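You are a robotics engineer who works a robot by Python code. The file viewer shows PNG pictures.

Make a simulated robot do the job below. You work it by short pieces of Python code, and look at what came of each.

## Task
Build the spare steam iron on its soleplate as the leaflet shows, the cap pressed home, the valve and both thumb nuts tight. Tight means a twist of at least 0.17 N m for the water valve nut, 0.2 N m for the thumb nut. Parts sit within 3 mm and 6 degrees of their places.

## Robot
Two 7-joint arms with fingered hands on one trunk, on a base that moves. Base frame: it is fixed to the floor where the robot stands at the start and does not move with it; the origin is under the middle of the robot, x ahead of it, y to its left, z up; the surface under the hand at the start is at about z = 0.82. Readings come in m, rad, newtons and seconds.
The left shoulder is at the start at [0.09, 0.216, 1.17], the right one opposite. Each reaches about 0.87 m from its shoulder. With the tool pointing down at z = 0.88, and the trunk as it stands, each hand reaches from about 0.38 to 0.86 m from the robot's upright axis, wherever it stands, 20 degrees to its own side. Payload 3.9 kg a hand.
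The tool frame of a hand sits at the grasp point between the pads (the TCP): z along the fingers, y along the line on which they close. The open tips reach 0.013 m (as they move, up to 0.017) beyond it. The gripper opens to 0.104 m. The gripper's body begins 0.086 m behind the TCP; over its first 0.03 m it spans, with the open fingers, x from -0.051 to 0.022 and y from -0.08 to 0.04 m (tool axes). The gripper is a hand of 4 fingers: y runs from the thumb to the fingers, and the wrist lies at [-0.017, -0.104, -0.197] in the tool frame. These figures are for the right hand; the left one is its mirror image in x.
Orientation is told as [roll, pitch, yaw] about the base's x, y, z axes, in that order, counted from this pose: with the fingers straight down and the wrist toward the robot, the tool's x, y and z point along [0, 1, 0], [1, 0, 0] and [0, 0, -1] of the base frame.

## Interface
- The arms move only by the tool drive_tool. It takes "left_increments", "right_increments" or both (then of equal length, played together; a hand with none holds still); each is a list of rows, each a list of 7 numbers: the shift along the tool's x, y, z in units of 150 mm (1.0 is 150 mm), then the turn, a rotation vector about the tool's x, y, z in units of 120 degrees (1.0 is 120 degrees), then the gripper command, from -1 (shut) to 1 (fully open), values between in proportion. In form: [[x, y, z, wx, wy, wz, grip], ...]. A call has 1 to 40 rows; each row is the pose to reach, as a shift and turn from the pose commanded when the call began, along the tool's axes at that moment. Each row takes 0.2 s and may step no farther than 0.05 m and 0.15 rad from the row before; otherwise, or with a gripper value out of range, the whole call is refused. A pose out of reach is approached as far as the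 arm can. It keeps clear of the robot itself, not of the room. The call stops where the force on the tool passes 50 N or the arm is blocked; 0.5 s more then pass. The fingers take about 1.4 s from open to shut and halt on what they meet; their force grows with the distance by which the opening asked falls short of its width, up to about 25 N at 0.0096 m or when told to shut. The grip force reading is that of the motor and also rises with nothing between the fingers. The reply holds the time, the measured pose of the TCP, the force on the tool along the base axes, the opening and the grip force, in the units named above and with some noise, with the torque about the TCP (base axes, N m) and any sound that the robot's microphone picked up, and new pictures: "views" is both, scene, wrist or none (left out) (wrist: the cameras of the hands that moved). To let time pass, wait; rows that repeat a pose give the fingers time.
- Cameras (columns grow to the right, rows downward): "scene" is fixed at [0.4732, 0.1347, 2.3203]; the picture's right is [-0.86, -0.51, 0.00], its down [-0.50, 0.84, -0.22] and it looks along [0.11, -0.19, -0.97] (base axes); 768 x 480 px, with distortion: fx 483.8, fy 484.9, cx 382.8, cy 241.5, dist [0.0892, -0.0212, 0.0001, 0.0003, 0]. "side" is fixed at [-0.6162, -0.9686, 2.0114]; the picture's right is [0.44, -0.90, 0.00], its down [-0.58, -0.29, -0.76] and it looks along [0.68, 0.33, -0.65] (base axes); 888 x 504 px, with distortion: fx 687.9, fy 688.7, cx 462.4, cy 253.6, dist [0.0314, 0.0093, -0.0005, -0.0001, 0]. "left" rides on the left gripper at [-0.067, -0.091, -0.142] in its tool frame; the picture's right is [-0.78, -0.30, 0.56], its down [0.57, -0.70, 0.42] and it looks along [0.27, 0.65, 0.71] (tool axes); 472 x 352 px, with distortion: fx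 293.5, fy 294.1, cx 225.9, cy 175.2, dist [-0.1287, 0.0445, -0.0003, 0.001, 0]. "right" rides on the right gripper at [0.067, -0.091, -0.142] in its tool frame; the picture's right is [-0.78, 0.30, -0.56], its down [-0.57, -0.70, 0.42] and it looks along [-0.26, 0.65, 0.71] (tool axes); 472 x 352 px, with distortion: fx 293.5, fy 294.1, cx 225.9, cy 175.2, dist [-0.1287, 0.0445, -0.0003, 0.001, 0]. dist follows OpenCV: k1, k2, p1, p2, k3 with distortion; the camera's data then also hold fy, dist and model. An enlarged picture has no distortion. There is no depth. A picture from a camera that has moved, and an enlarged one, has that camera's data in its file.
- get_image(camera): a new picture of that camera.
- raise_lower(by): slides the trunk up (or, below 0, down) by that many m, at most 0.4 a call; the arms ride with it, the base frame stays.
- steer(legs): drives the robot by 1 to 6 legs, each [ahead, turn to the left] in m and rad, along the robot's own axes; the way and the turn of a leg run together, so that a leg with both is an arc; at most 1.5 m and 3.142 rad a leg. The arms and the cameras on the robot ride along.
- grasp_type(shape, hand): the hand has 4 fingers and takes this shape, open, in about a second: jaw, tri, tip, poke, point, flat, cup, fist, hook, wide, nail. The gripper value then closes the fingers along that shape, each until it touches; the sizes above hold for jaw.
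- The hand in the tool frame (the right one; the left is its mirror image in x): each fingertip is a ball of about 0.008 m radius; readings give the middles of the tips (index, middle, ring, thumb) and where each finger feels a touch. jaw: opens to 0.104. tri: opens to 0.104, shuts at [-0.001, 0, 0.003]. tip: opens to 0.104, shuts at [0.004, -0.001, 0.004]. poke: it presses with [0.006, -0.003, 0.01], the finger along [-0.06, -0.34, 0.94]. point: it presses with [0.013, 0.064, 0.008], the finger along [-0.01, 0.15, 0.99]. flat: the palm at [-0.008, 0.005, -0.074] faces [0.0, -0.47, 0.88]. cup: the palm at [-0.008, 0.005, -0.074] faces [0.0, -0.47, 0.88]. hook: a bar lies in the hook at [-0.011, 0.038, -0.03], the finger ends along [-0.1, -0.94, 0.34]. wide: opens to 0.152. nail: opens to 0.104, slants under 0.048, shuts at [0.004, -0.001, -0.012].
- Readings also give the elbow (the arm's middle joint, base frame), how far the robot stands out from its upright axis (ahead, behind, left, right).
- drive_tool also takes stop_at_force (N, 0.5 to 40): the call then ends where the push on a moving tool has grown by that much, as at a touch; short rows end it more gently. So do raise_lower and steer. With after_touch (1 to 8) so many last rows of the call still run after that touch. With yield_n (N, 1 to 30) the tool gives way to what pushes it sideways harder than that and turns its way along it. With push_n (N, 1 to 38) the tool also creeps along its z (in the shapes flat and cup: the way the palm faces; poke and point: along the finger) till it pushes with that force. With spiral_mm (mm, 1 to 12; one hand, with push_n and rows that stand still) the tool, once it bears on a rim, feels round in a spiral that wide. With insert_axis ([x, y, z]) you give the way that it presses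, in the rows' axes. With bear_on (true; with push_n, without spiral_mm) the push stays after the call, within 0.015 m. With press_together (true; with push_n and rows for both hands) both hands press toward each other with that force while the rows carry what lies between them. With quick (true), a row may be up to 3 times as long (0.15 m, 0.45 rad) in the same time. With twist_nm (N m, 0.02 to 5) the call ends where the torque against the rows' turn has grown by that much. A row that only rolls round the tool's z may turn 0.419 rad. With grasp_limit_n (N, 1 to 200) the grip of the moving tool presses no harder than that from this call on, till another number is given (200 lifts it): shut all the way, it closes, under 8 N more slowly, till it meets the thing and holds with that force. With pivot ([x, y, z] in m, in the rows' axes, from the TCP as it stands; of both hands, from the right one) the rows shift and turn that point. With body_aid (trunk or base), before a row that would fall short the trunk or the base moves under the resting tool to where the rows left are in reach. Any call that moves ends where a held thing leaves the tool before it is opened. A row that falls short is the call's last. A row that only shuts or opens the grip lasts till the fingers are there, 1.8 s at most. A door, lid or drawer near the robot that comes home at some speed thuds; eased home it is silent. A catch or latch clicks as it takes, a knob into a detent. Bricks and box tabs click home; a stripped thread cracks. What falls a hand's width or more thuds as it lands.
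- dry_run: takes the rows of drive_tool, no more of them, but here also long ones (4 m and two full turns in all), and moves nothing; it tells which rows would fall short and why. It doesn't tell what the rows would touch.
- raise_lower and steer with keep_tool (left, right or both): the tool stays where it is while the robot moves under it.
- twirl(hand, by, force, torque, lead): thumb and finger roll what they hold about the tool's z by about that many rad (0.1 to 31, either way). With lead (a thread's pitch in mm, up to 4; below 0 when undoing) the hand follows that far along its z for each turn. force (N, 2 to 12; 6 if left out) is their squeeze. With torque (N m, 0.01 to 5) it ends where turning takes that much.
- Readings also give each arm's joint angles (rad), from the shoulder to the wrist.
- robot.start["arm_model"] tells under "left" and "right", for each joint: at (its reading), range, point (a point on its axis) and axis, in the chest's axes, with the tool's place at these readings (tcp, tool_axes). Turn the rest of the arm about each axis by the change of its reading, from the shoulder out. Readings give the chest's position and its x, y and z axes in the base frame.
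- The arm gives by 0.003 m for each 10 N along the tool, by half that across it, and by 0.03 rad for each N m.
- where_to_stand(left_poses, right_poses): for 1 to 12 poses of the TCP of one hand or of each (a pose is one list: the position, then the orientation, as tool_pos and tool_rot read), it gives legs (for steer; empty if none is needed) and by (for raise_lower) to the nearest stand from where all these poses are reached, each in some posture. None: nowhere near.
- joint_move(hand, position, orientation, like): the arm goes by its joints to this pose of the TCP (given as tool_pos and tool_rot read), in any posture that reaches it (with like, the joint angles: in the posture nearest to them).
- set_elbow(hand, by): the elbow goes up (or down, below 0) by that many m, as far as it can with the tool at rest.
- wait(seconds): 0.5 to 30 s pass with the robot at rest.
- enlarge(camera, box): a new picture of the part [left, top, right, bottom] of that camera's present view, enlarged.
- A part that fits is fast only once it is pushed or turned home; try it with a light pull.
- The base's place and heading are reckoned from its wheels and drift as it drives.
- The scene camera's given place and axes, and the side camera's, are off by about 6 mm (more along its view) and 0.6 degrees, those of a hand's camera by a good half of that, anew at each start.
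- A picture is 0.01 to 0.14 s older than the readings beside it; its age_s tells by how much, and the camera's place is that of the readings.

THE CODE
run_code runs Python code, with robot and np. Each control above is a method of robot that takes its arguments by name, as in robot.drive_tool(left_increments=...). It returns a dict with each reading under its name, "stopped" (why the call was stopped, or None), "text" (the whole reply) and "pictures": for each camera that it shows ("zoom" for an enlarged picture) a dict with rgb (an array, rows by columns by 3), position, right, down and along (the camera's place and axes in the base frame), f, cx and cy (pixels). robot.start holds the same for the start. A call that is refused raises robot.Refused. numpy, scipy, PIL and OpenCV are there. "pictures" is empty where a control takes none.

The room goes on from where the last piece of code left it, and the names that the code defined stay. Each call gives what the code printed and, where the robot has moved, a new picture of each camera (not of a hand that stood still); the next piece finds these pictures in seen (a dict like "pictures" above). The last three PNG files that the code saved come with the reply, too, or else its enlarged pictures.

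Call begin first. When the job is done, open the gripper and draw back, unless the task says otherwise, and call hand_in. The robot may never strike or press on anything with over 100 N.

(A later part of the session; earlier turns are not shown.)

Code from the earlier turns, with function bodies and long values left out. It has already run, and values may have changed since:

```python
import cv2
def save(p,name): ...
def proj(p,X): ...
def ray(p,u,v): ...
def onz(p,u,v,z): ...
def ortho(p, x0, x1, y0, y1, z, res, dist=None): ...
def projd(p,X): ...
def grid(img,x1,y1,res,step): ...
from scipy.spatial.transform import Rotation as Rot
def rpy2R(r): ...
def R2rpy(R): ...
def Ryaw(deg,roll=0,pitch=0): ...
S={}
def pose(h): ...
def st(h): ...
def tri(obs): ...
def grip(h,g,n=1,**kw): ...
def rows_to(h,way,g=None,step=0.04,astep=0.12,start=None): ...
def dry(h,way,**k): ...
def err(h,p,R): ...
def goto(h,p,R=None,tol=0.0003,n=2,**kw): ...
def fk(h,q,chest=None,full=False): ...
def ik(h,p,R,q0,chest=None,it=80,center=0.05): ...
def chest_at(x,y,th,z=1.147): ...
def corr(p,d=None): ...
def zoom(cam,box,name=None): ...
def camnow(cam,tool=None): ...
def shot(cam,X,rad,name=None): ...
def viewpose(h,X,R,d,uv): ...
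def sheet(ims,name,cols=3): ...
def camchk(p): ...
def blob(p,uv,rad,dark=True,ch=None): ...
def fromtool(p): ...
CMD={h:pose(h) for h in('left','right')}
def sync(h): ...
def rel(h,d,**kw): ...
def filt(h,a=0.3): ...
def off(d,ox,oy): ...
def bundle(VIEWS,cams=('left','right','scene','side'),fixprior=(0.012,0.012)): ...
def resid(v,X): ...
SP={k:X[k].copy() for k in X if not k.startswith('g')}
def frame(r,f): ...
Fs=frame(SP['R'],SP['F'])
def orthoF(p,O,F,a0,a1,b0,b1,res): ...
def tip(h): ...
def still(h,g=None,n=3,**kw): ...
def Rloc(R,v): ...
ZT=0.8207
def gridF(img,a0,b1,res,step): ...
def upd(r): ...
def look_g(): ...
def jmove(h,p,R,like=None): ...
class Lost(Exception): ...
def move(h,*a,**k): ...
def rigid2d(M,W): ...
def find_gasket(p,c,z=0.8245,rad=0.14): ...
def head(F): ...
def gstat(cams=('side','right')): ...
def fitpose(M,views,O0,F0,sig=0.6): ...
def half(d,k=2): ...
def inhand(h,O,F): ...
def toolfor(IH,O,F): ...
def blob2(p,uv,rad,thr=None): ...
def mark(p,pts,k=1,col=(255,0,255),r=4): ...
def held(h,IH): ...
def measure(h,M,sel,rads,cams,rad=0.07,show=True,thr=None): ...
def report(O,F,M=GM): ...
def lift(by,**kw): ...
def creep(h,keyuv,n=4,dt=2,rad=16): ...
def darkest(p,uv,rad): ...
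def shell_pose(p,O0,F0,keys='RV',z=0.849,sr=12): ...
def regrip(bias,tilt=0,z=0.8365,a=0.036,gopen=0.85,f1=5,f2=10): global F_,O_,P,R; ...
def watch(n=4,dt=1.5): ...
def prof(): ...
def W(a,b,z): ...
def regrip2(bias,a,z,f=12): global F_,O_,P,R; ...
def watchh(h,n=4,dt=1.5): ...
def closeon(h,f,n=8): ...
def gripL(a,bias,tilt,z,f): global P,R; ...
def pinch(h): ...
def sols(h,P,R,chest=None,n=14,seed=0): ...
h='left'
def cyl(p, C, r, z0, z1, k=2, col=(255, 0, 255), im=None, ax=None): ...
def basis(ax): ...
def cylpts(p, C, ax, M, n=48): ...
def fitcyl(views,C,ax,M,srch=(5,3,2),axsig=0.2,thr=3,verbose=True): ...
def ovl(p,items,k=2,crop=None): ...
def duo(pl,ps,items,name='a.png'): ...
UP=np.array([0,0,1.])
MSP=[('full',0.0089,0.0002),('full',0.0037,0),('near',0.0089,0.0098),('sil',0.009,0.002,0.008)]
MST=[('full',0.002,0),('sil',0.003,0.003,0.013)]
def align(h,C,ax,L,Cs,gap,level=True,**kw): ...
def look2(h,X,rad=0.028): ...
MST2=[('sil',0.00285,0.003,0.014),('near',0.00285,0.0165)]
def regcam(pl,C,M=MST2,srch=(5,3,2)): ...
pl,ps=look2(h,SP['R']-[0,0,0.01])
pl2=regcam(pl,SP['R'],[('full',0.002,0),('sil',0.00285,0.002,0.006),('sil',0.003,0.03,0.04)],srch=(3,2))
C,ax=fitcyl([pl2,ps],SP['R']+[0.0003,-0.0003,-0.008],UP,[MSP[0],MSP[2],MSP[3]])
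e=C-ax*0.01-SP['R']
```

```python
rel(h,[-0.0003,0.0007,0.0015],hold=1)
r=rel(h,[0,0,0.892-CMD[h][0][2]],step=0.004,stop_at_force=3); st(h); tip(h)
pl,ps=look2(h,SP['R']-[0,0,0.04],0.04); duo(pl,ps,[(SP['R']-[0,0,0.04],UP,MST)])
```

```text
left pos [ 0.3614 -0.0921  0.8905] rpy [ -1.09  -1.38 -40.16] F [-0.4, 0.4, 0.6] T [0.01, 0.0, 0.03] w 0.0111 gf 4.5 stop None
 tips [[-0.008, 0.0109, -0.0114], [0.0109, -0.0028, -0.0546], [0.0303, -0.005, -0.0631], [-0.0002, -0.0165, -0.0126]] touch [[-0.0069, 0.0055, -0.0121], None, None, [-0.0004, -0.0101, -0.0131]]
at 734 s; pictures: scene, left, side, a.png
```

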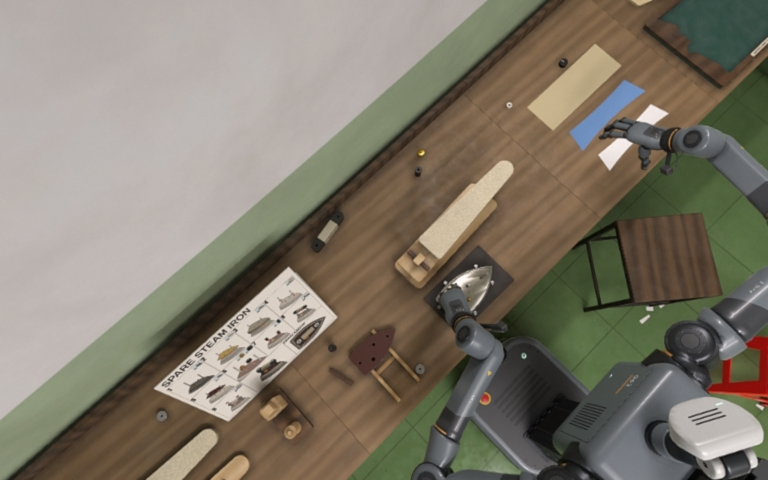

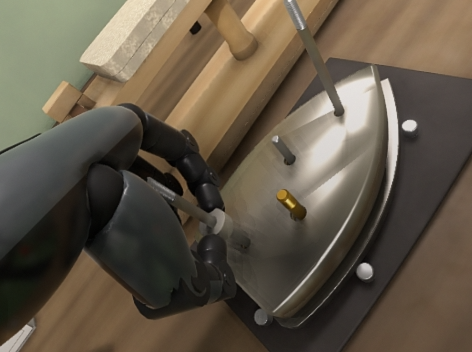

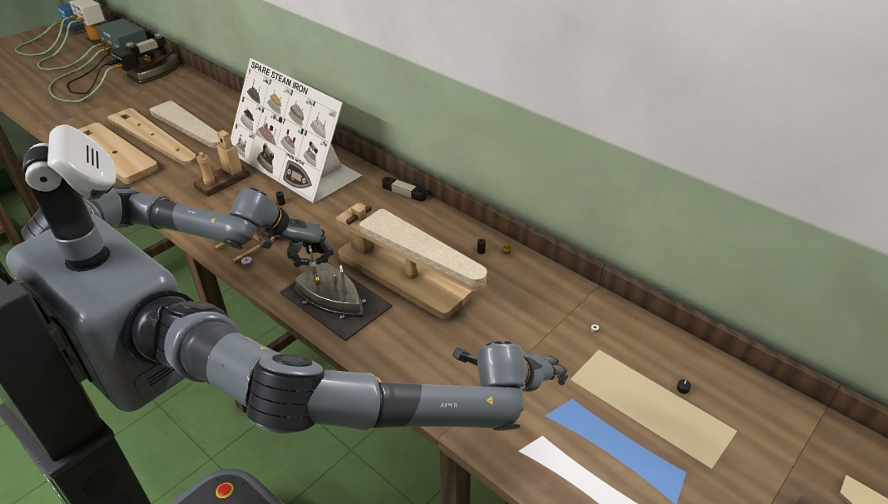

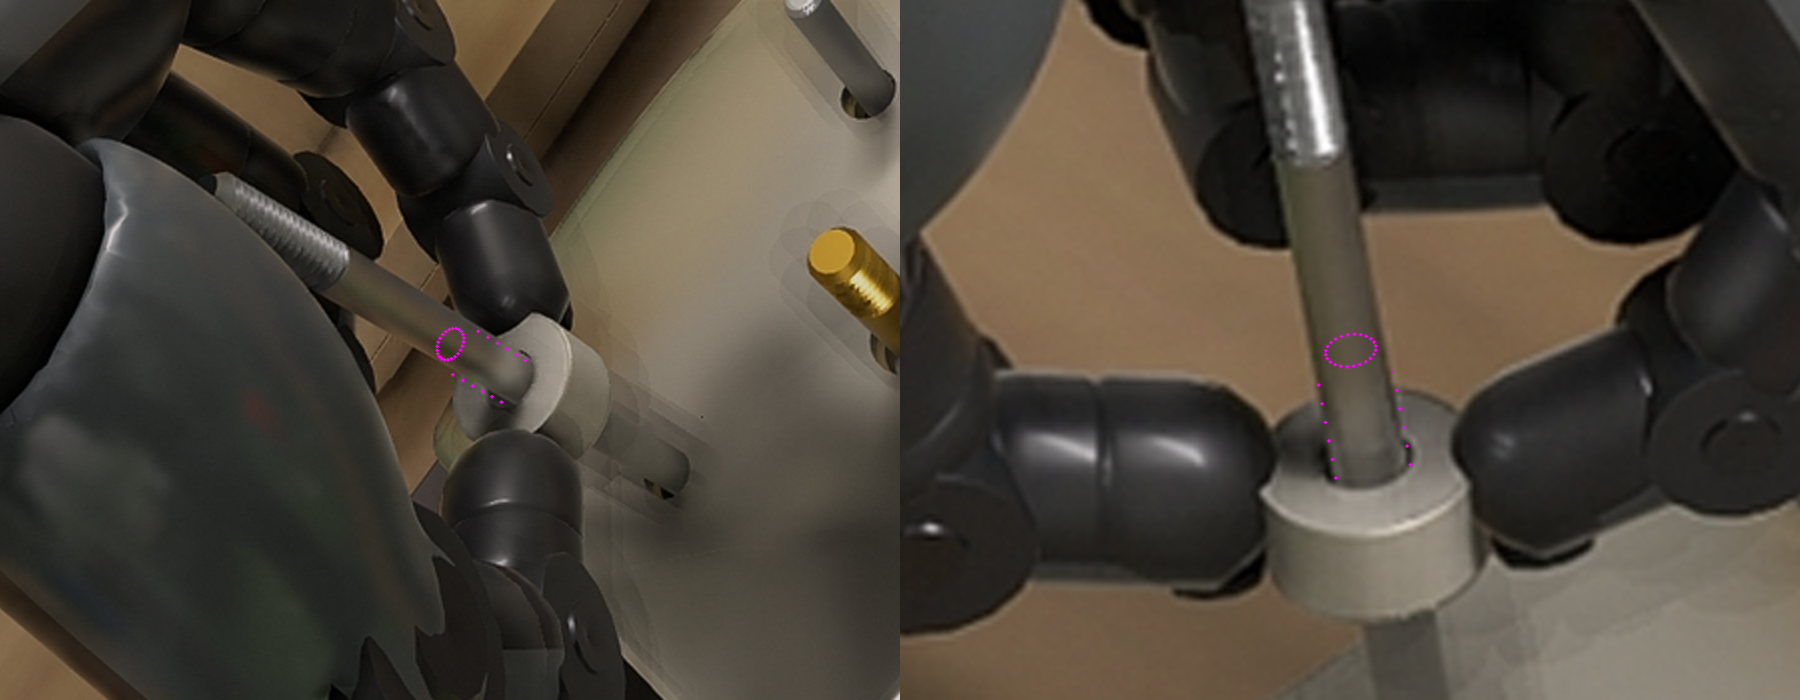

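```python
r=rel(h,[0,0,-0.016],step=0.002,stop_at_force=1.5); st(h); tip(h)
if r['stopped']: rel(h,[0,0,0.002])
still(h,g=-0.38,n=5); st(h)
pl,ps=look2(h,SP['R']-[0,0,0.08],0.04); duo(pl,ps,[(np.r_[SP['R'][:2],0.876],UP,MSP)])
```

```text
left pos [ 0.3604 -0.0913  0.8745] rpy [ -1.09  -1.38 -40.28] F [0.1, -0.9, -0.4] T [0.01, 0.01, 0.0] w 0.0111 gf 5.2 stop None
 tips [[-0.008, 0.0109, -0.0114], [0.0109, -0.0028, -0.0546], [0.0303, -0.005, -0.0631], [-0.0002, -0.0165, -0.0126]] touch [[-0.0069, 0.0047, -0.0116], None, None, [-0.0005, -0.0096, -0.0136]]
left pos [ 0.3604 -0.0912  0.8745] rpy [ -1.09  -1.38 -40.28] F [0.6, 0.0, 0.3] T [-0.03, 0.02, -0.01] w 0.0315 gf 0.1 stop None
at 738 s; pictures: scene, left, side, a.png
```

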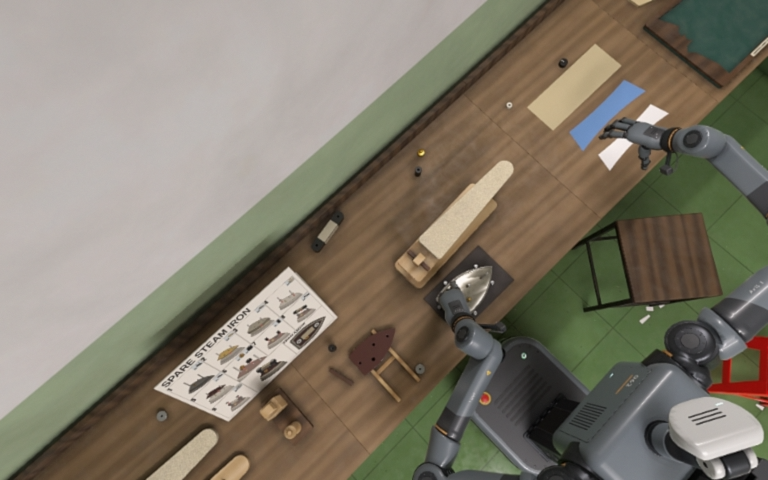

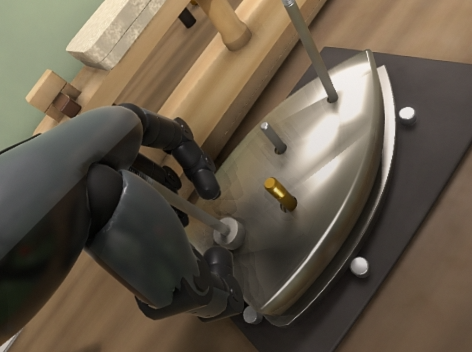

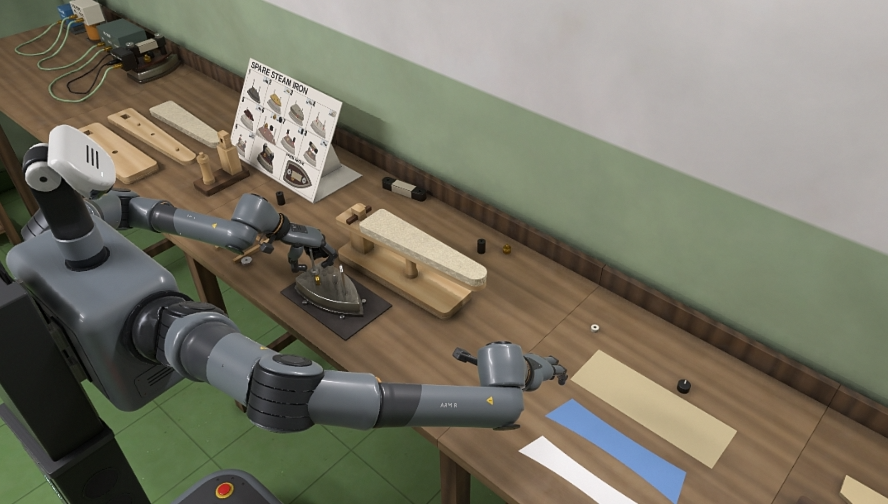

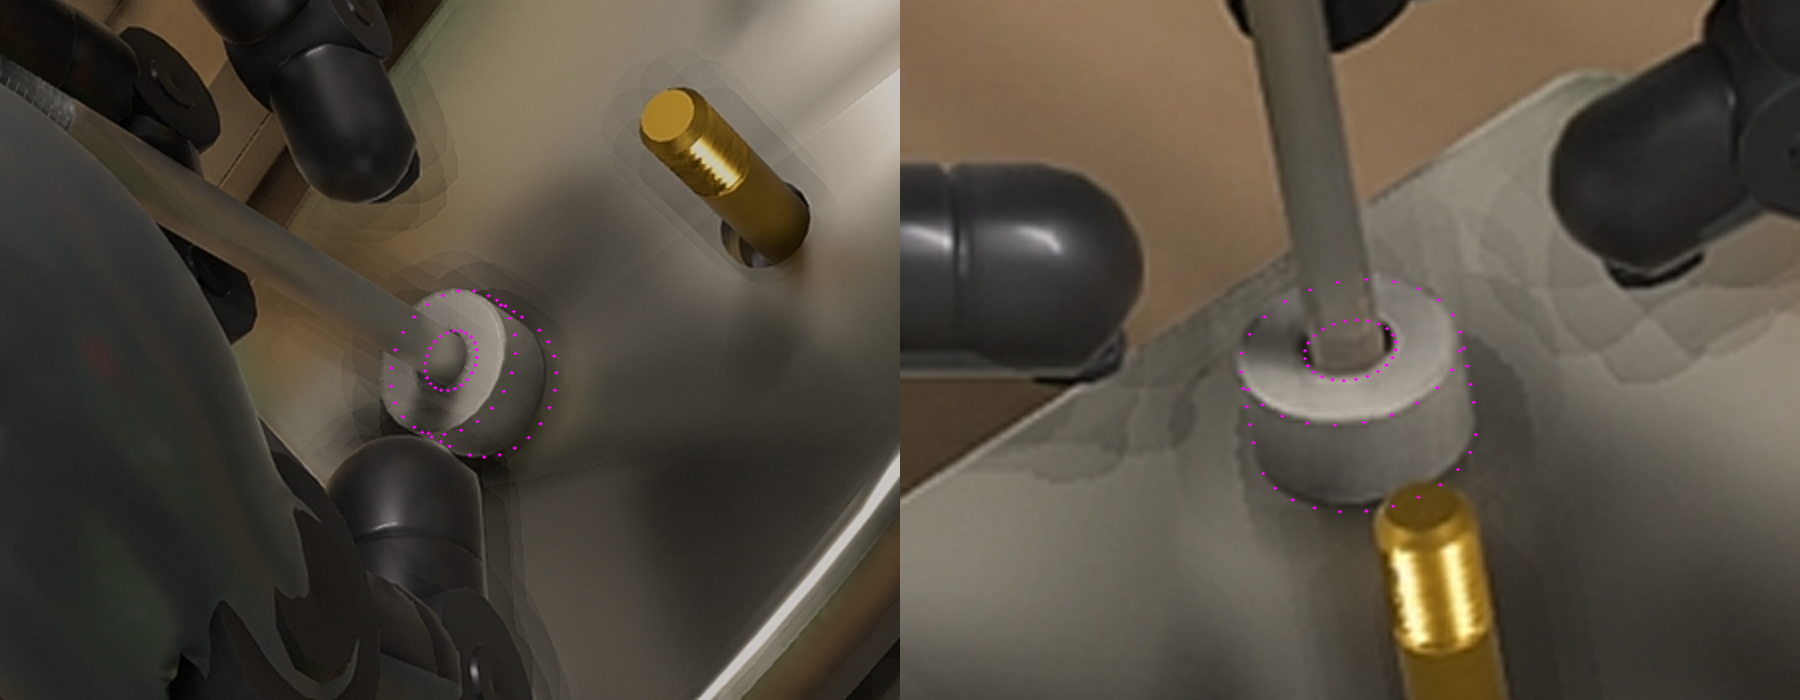

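```python
rel(h,[0,0,0.125],step=0.025); move(h,[0.40,0.10,1.03],Ryaw(-25),check=True); st(h)
FAR={'spB':[0.5155,-0.7663,0.83],'cap':[0.44,-1.0,0.84],'valve':[0.69,-0.478,0.835],'post1':[0.665,-0.41,0.85],'handle':[0.81,-0.10,0.84],'nut2':[0.93,0.605,0.833]}
PF={}
for k,X in FAR.items():
    PF[k]=(shot('scene',X,0.02),shot('side',X,0.02))
def crop(p,X,w=150,hh=150,k=3):
    u,v=projd(p,np.array(X,float));u0=int(np.clip(u-w/2,0,p['rgb'].shape[1]-w));v0=int(np.clip(v-hh/2,0,p['rgb'].shape[0]-hh))
    return cv2.resize(p['rgb'][v0:v0+hh,u0:u0+w],None,fx=k,fy=k,interpolation=cv2.INTER_CUBIC),(u0,v0,k)
ims=[];OFF={}
for j in(0,1):
    for k in ['spB','cap','valve','post1']:
        im,o=crop(PF[k][j],FAR[k]);ims.append(im);OFF[k,j]=o
sheet(ims,'a.png',4)
ims=[]
for k,j in [('handle',0),('handle',1),('nut2',0)]:
    im,o=crop(PF[k][j],FAR[k],320,320,2);ims.append(im);OFF[k,j]=o
sheet(ims,'b.png',3)
```

```text
left pos [0.3981 0.1006 1.0271] rpy [ -0.34  -0.11 -25.21] F [-0.2, -0.8, -0.7] T [-0.01, -0.02, -0.02] w 0.032 gf 0.1 stop None
at 741 s; pictures: scene, left, side, a.png, b.png
```

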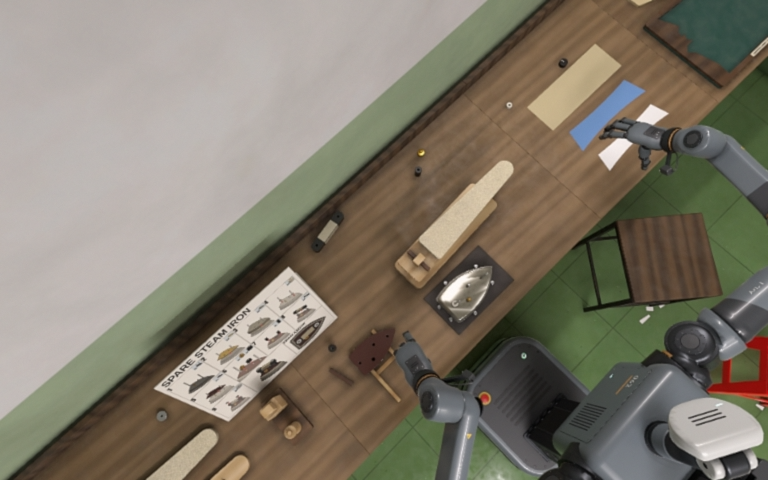

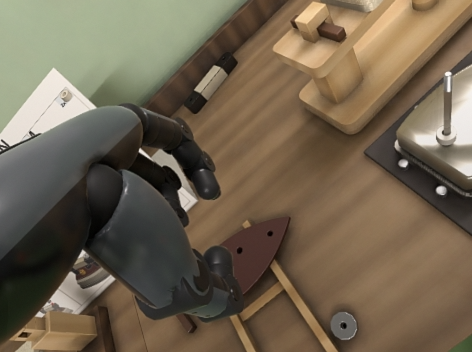

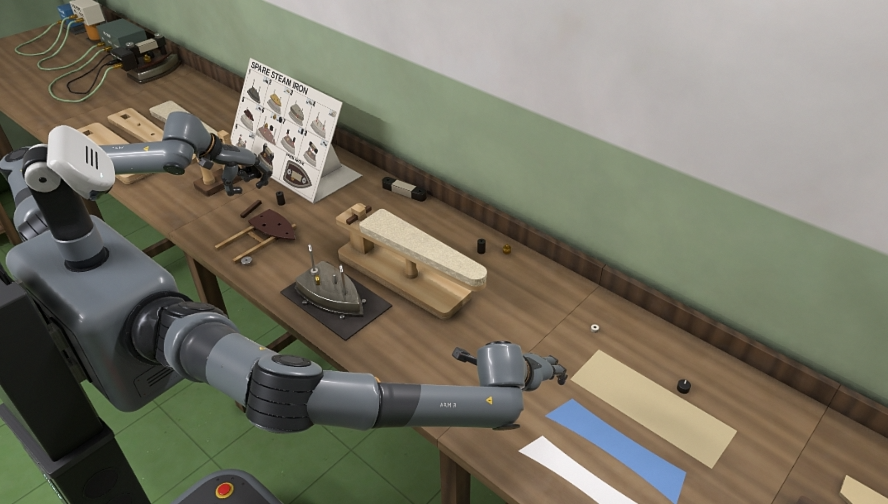

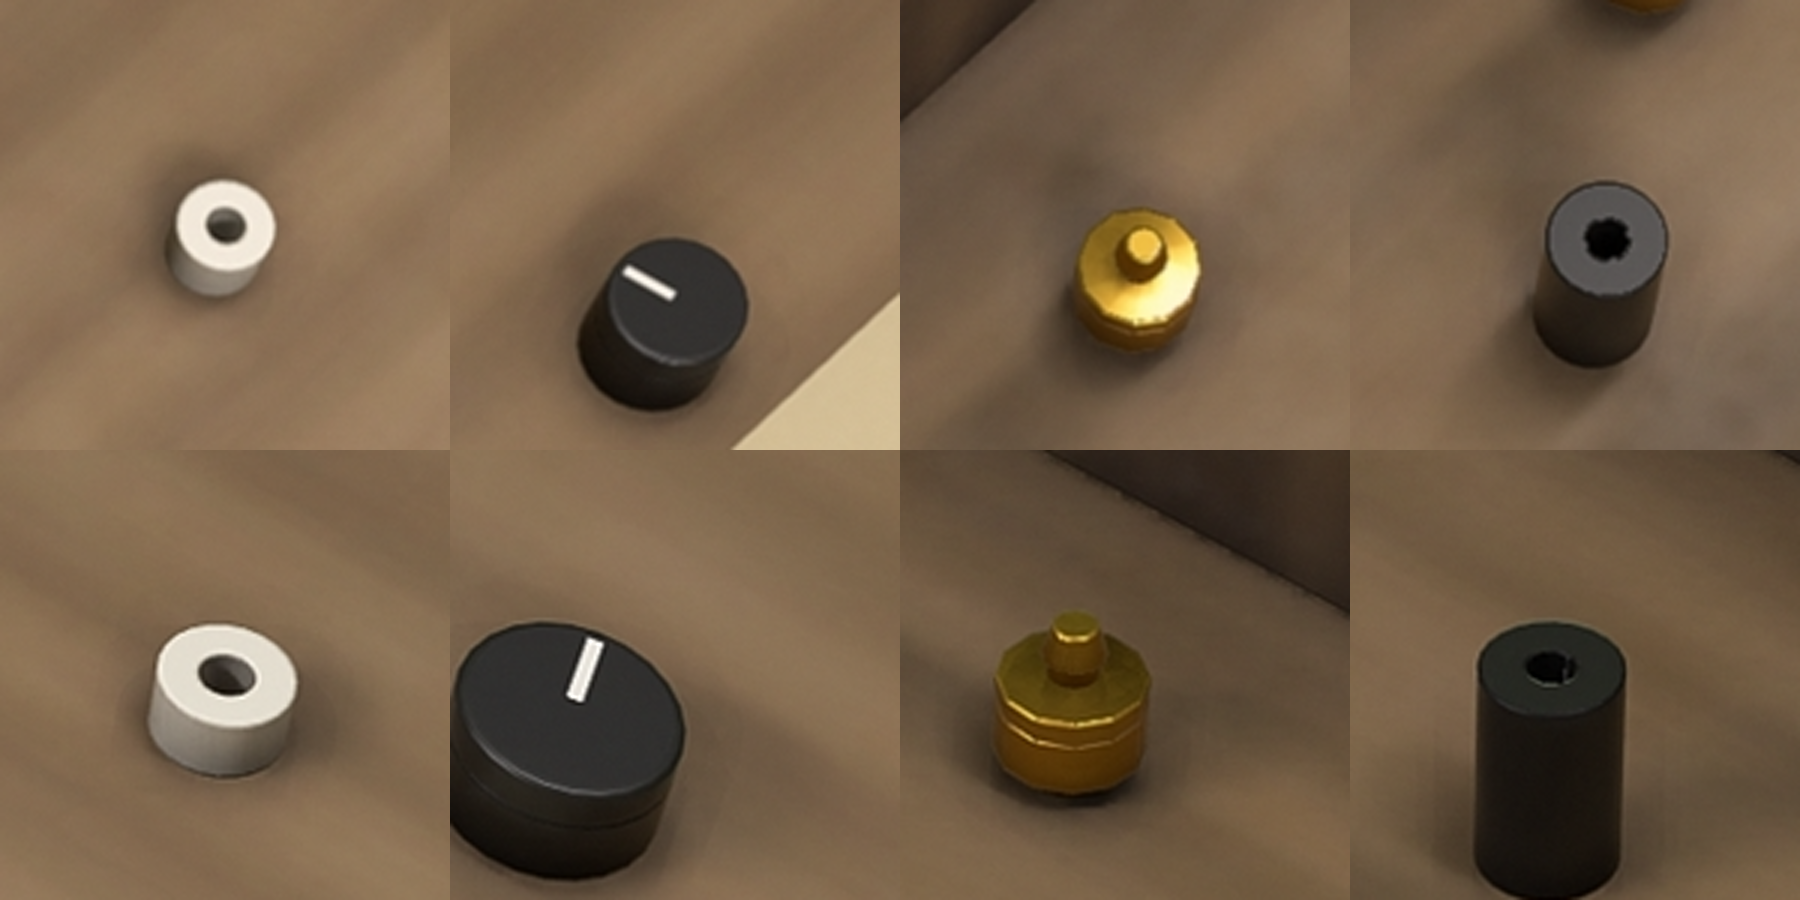

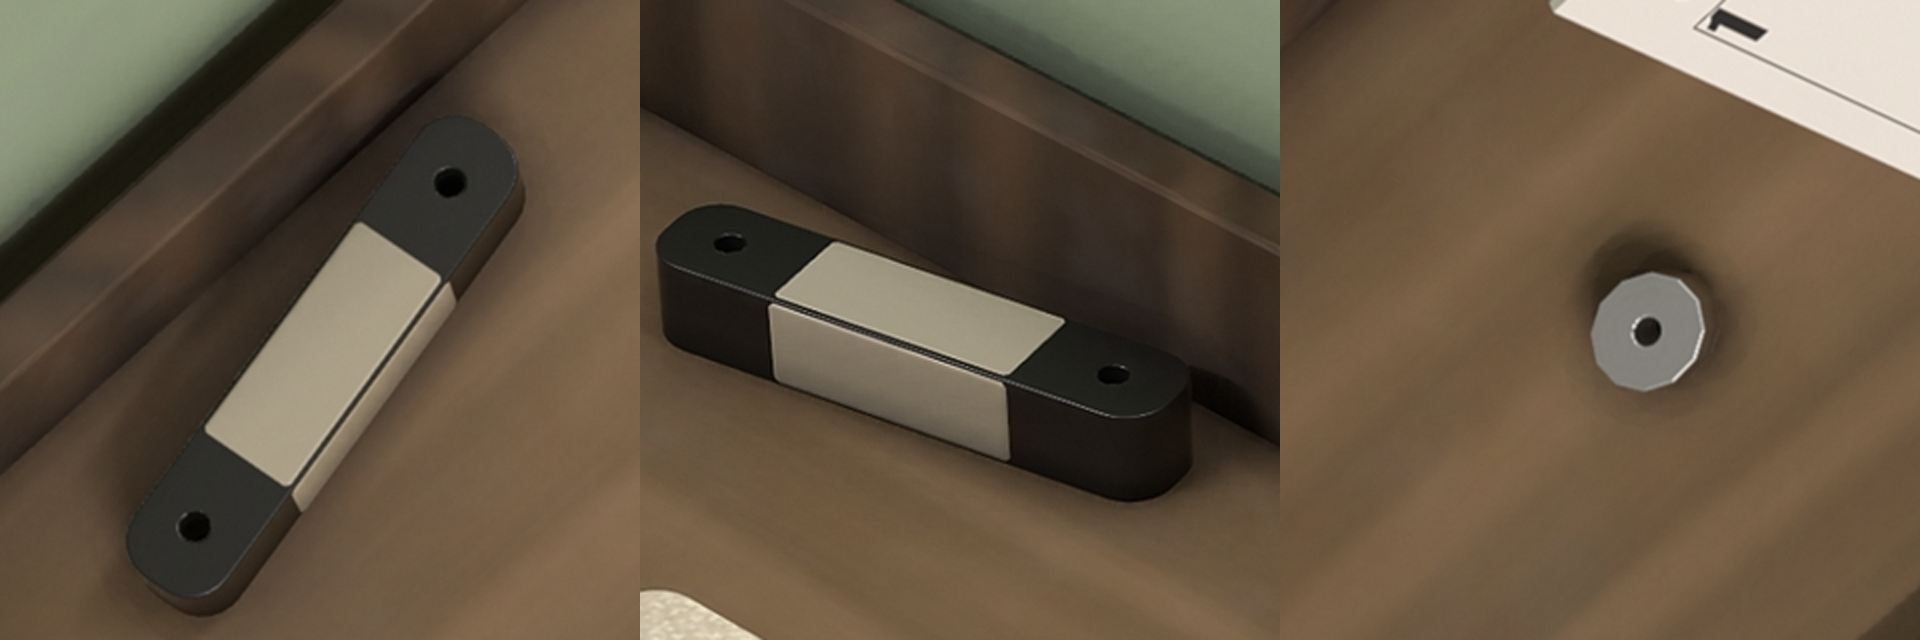

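```python
def uvof(k,j,u,v):
    u0,v0,kk=OFF[k,j];return (u0+(u+.5)/kk-.5,v0+(v+.5)/kk-.5)
def T2(k,a,b):
    X,r=tri([(PF[k][0],uvof(k,0,*a)),(PF[k][1],uvof(k,1,*b))]);print(k,X.round(4),(r*1000).round(1),'ab',((X-SP['R'])@Fs)[:2].round(3));return X
LOC={}
LOC['spB']=T2('spB',(226,225),(226,675-450))
LOC['cap']=T2('cap',(678-450,301),(570-450,708-450))
m0=T2('cap',(673-450,297),(574-450,701-450));m1=T2('cap',(625-450,270),(595-450,640-450));print('mark heading',np.degrees(np.arctan2(*(m1-m0)[1::-1])))
LOC['valve']=T2('valve',(1143-900,243),(1076-900,626-450))
LOC['post1']=T2('post1',(1607-1350,239),(1551-1350,668-450))
hA=T2('handle',(194,526),(730-640,243));hB=T2('handle',(450,182),(1113-640,374));print(np.linalg.norm(hA-hB),np.degrees(np.arctan2(*(hB-hA)[1::-1])))
LOC['nut2']=onz(PF['nut2'][0],*uvof('nut2',0,1647-1280,331),0.8334);print(LOC['nut2'],((LOC['nut2']-SP['R'])@Fs)[:2])
# rail foot
for uv in [(0,472),(380,125),(520,0)]:
    X=onz(PF['handle'][0],*uvof('handle',0,*uv),ZT);print('rail foot',X.round(3),((X-SP['R'])@Fs)[:2].round(3))
for uv in [(0,108),(640,445)]:
    X=onz(PF['handle'][1],*uvof('handle',1,*uv),ZT);print('rail foot',X.round(3),((X-SP['R'])@Fs)[:2].round(3))
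MCAP=[('full',0.013,0),('near',0.013,0.018),('sil',0.013,0.002,0.016)]
MPO=[('full',0.011,0),('near',0.011,0.037),('sil',0.011,0.002,0.035)]
MV=[('full',0.004,0),('full',0.0115,0.011),('near',0.011,0.027)]
ims=[]
for j in (0,1):
    for k,M in [('spB',MSP),('cap',MCAP),('valve',MV),('post1',MPO)]:
        ims.append(ovl(PF[k][j],[(LOC[k],UP,M)],3,(450,450)))
sheet(ims,'a.png',4)
p=zoom('scene',[420,150,768,368],'b.png');PB=p
print(S['stands out'],S['robot x, y, heading'])
```

```text
spB [ 0.5156 -0.7662  0.8304] [0.1 0.1] ab [0.604 0.335]
cap [ 0.4331 -0.9893  0.836 ] [0.3 0.3] ab [0.841 0.316]
cap [ 0.4343 -0.9895  0.8361] [0.3 0.3] ab [0.841 0.317]
cap [ 0.4445 -0.9898  0.8363] [0.3 0.3] ab [0.839 0.327]
mark heading -1.773415657121804
valve [ 0.6841 -0.4717  0.847 ] [0.1 0.1] ab [0.275 0.419]
post1 [ 0.6586 -0.4084  0.8562] [0.1 0.1] ab [0.221 0.377]
handle [ 0.8079 -0.0363  0.8456] [0.1 0.1] ab [-0.177  0.421]
handle [ 0.7997 -0.1481  0.846 ] [0.1 0.1] ab [-0.068  0.443]
0.11211381565946871 -94.16901712565104
[0.9193 0.6008 0.8334] [-0.8211  0.3572]
rail foot [ 0.865 -0.025  0.821] [-0.203  0.473]
rail foot [ 0.83  -0.157  0.821] [-0.067  0.474]
rail foot [ 0.816 -0.205  0.821] [-0.017  0.474]
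rail foot [0.881 0.035 0.821] [-0.266  0.472]
rail foot [ 0.822 -0.181  0.821] [-0.042  0.474]
[0.566, 0.235, 0.574, 0.733] [-0.1418, -0.001, -0.252]
at 741 s; pictures: a.png, b.png
```

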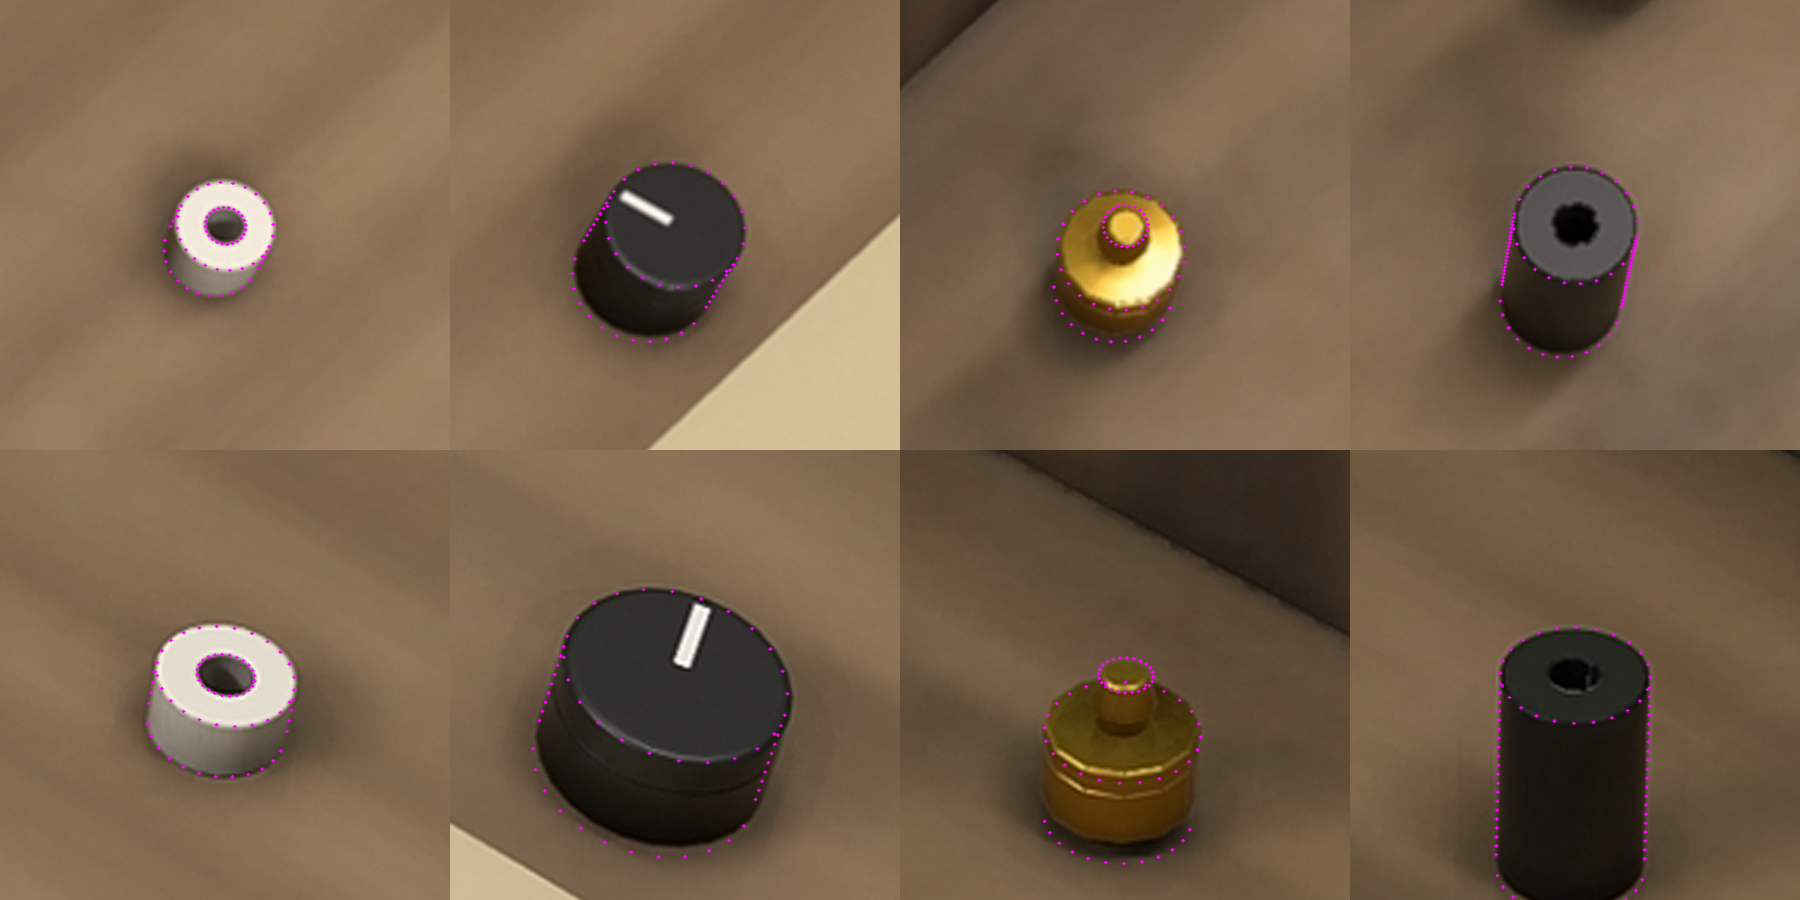

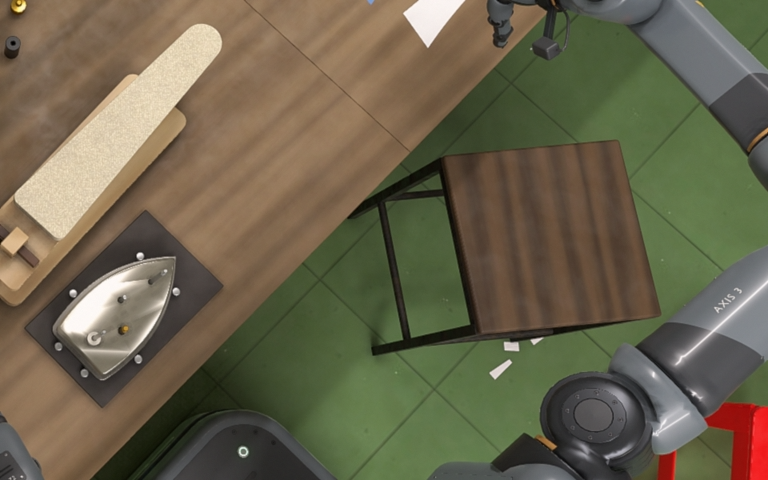

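```python
ab=lambda X:((np.asarray(X,float)[:2]-SP['R'][:2])@Fs[:2,:2])
f1=onz(PB,375,354,0);f2=onz(PB,351,217,0);print('feet',f1,ab(f1),f2,ab(f2))
for z in (0.45,0.5,0.55,0.6,0.65):
    print(z,[ab(onz(PB,u,v,z)).round(3) for u,v in [(478,335),(443,157),(618,140),(660,315)]])
print('base',ab([-0.1418,-0.001]),'legs',ab([0.11,-0.55]),ab([0.38,0.38]))
p=zoom('scene',[400,290,704,480]);PB2=p
im=cv2.resize(p['rgb'],None,fx=2,fy=2,interpolation=cv2.INTER_CUBIC)
bx,by,bt=S['robot x, y, heading'];Rb=Rot.from_euler('z',bt).as_matrix()
for z,col in [(0.25,(255,0,255))]:
  for x in np.arange(-0.3,0.41,0.05):
    for y in np.arange(-0.3,0.31,0.05):
        u,v=projd(p,np.array([bx,by,0])+Rb@[x,y,z]);cv2.circle(im,(int(u*2),int(v*2)),4 if abs(x)<.01 or abs(y)<.01 else 2,col,-1)
save(im,'a.png')
p=zoom('side',[60,220,560,504]);save(mark(p,[],2),'b.png');PB3=p
print(robot.start['text'][:1500])
```

```text
feet [-0.2471 -0.5104  0.    ] [ 0.5625 -0.4681] [-0.0718 -0.7549  0.    ] [ 0.751  -0.2335]
0.45 [array([ 0.558, -0.469]), array([ 0.759, -0.22 ]), array([ 1.011, -0.417]), array([ 0.814, -0.665])]
0.5 [array([ 0.536, -0.455]), array([ 0.732, -0.213]), array([ 0.977, -0.405]), array([ 0.785, -0.646])]
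0.55 [array([ 0.515, -0.442]), array([ 0.705, -0.205]), array([ 0.944, -0.392]), array([ 0.757, -0.627])]
0.6 [array([ 0.493, -0.428]), array([ 0.678, -0.198]), array([ 0.91, -0.38]), array([ 0.728, -0.608])]
0.65 [array([ 0.471, -0.414]), array([ 0.65 , -0.191]), array([ 0.876, -0.367]), array([ 0.7  , -0.589])]
base [ 0.0435 -0.5034] legs [ 0.5048 -0.1134] [-0.4636 -0.103 ]
time: 0.0
left_tool_pos: [0.5614, -0.0209, 1.1454]
left_tool_rot: [0.0, -0.001, -0.001]
left_ft_force: [0.2, 0.3, 0.5]
left_torque: [0.01, 0.01, -0.01]
left_grip_width: 0.1036
left_finger_force: 0.2
left_shape: jaw
left_fingertips: [[-0.0125, 0.0585, 0.0027], [0.0109, 0.0603, 0.0034], [0.035, 0.0608, -0.0003], [-0.0008, -0.0606, 0.0009]]
left_joint angles: [1.742, 0.81, -1.066, 1.534, -1.866, 1.595, -2.073]
left_elbow: [0.3464, 0.3098, 1.2625]
right_tool_pos: [0.3633, -0.4873, 1.0653]
right_tool_rot: [0.001, -0.001, -0.001]
right_ft_force: [0.6, -0.1, -0.6]
right_torque: [0.0, 0.01, -0.01]
right_grip_width: 0.1034
right_finger_force: 0.0
right_shape: jaw
right_fingertips: [[0.0117, 0.0591, 0.0027], [-0.0107, 0.0601, 0.0039], [-0.0347, 0.0596, 0.0002], [0.0, -0.0604, 0.0012]]
right_joint angles: [-0.513, 1.061, 1.056, 2.327, 1.443, -1.59, 0.204]
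right_elbow: [-0.0204, -0.4821, 1.047]
trunk travel left (down, up): [-0.6, 0.34]
robot x, y, heading: [0.003, -0.0015, 0.002]
stands out: [0.639, 0.235, 0.382, 0.546]
chest position: [-0.0002, -0.0006, 1.1469]
chest axes: [[1.0, 0.0, -0.0001], [0.0, 1.0, 0.0001], [0.0001, -0.0001, 1.0]]
at 741 s; pictures: a.png, b.png
```

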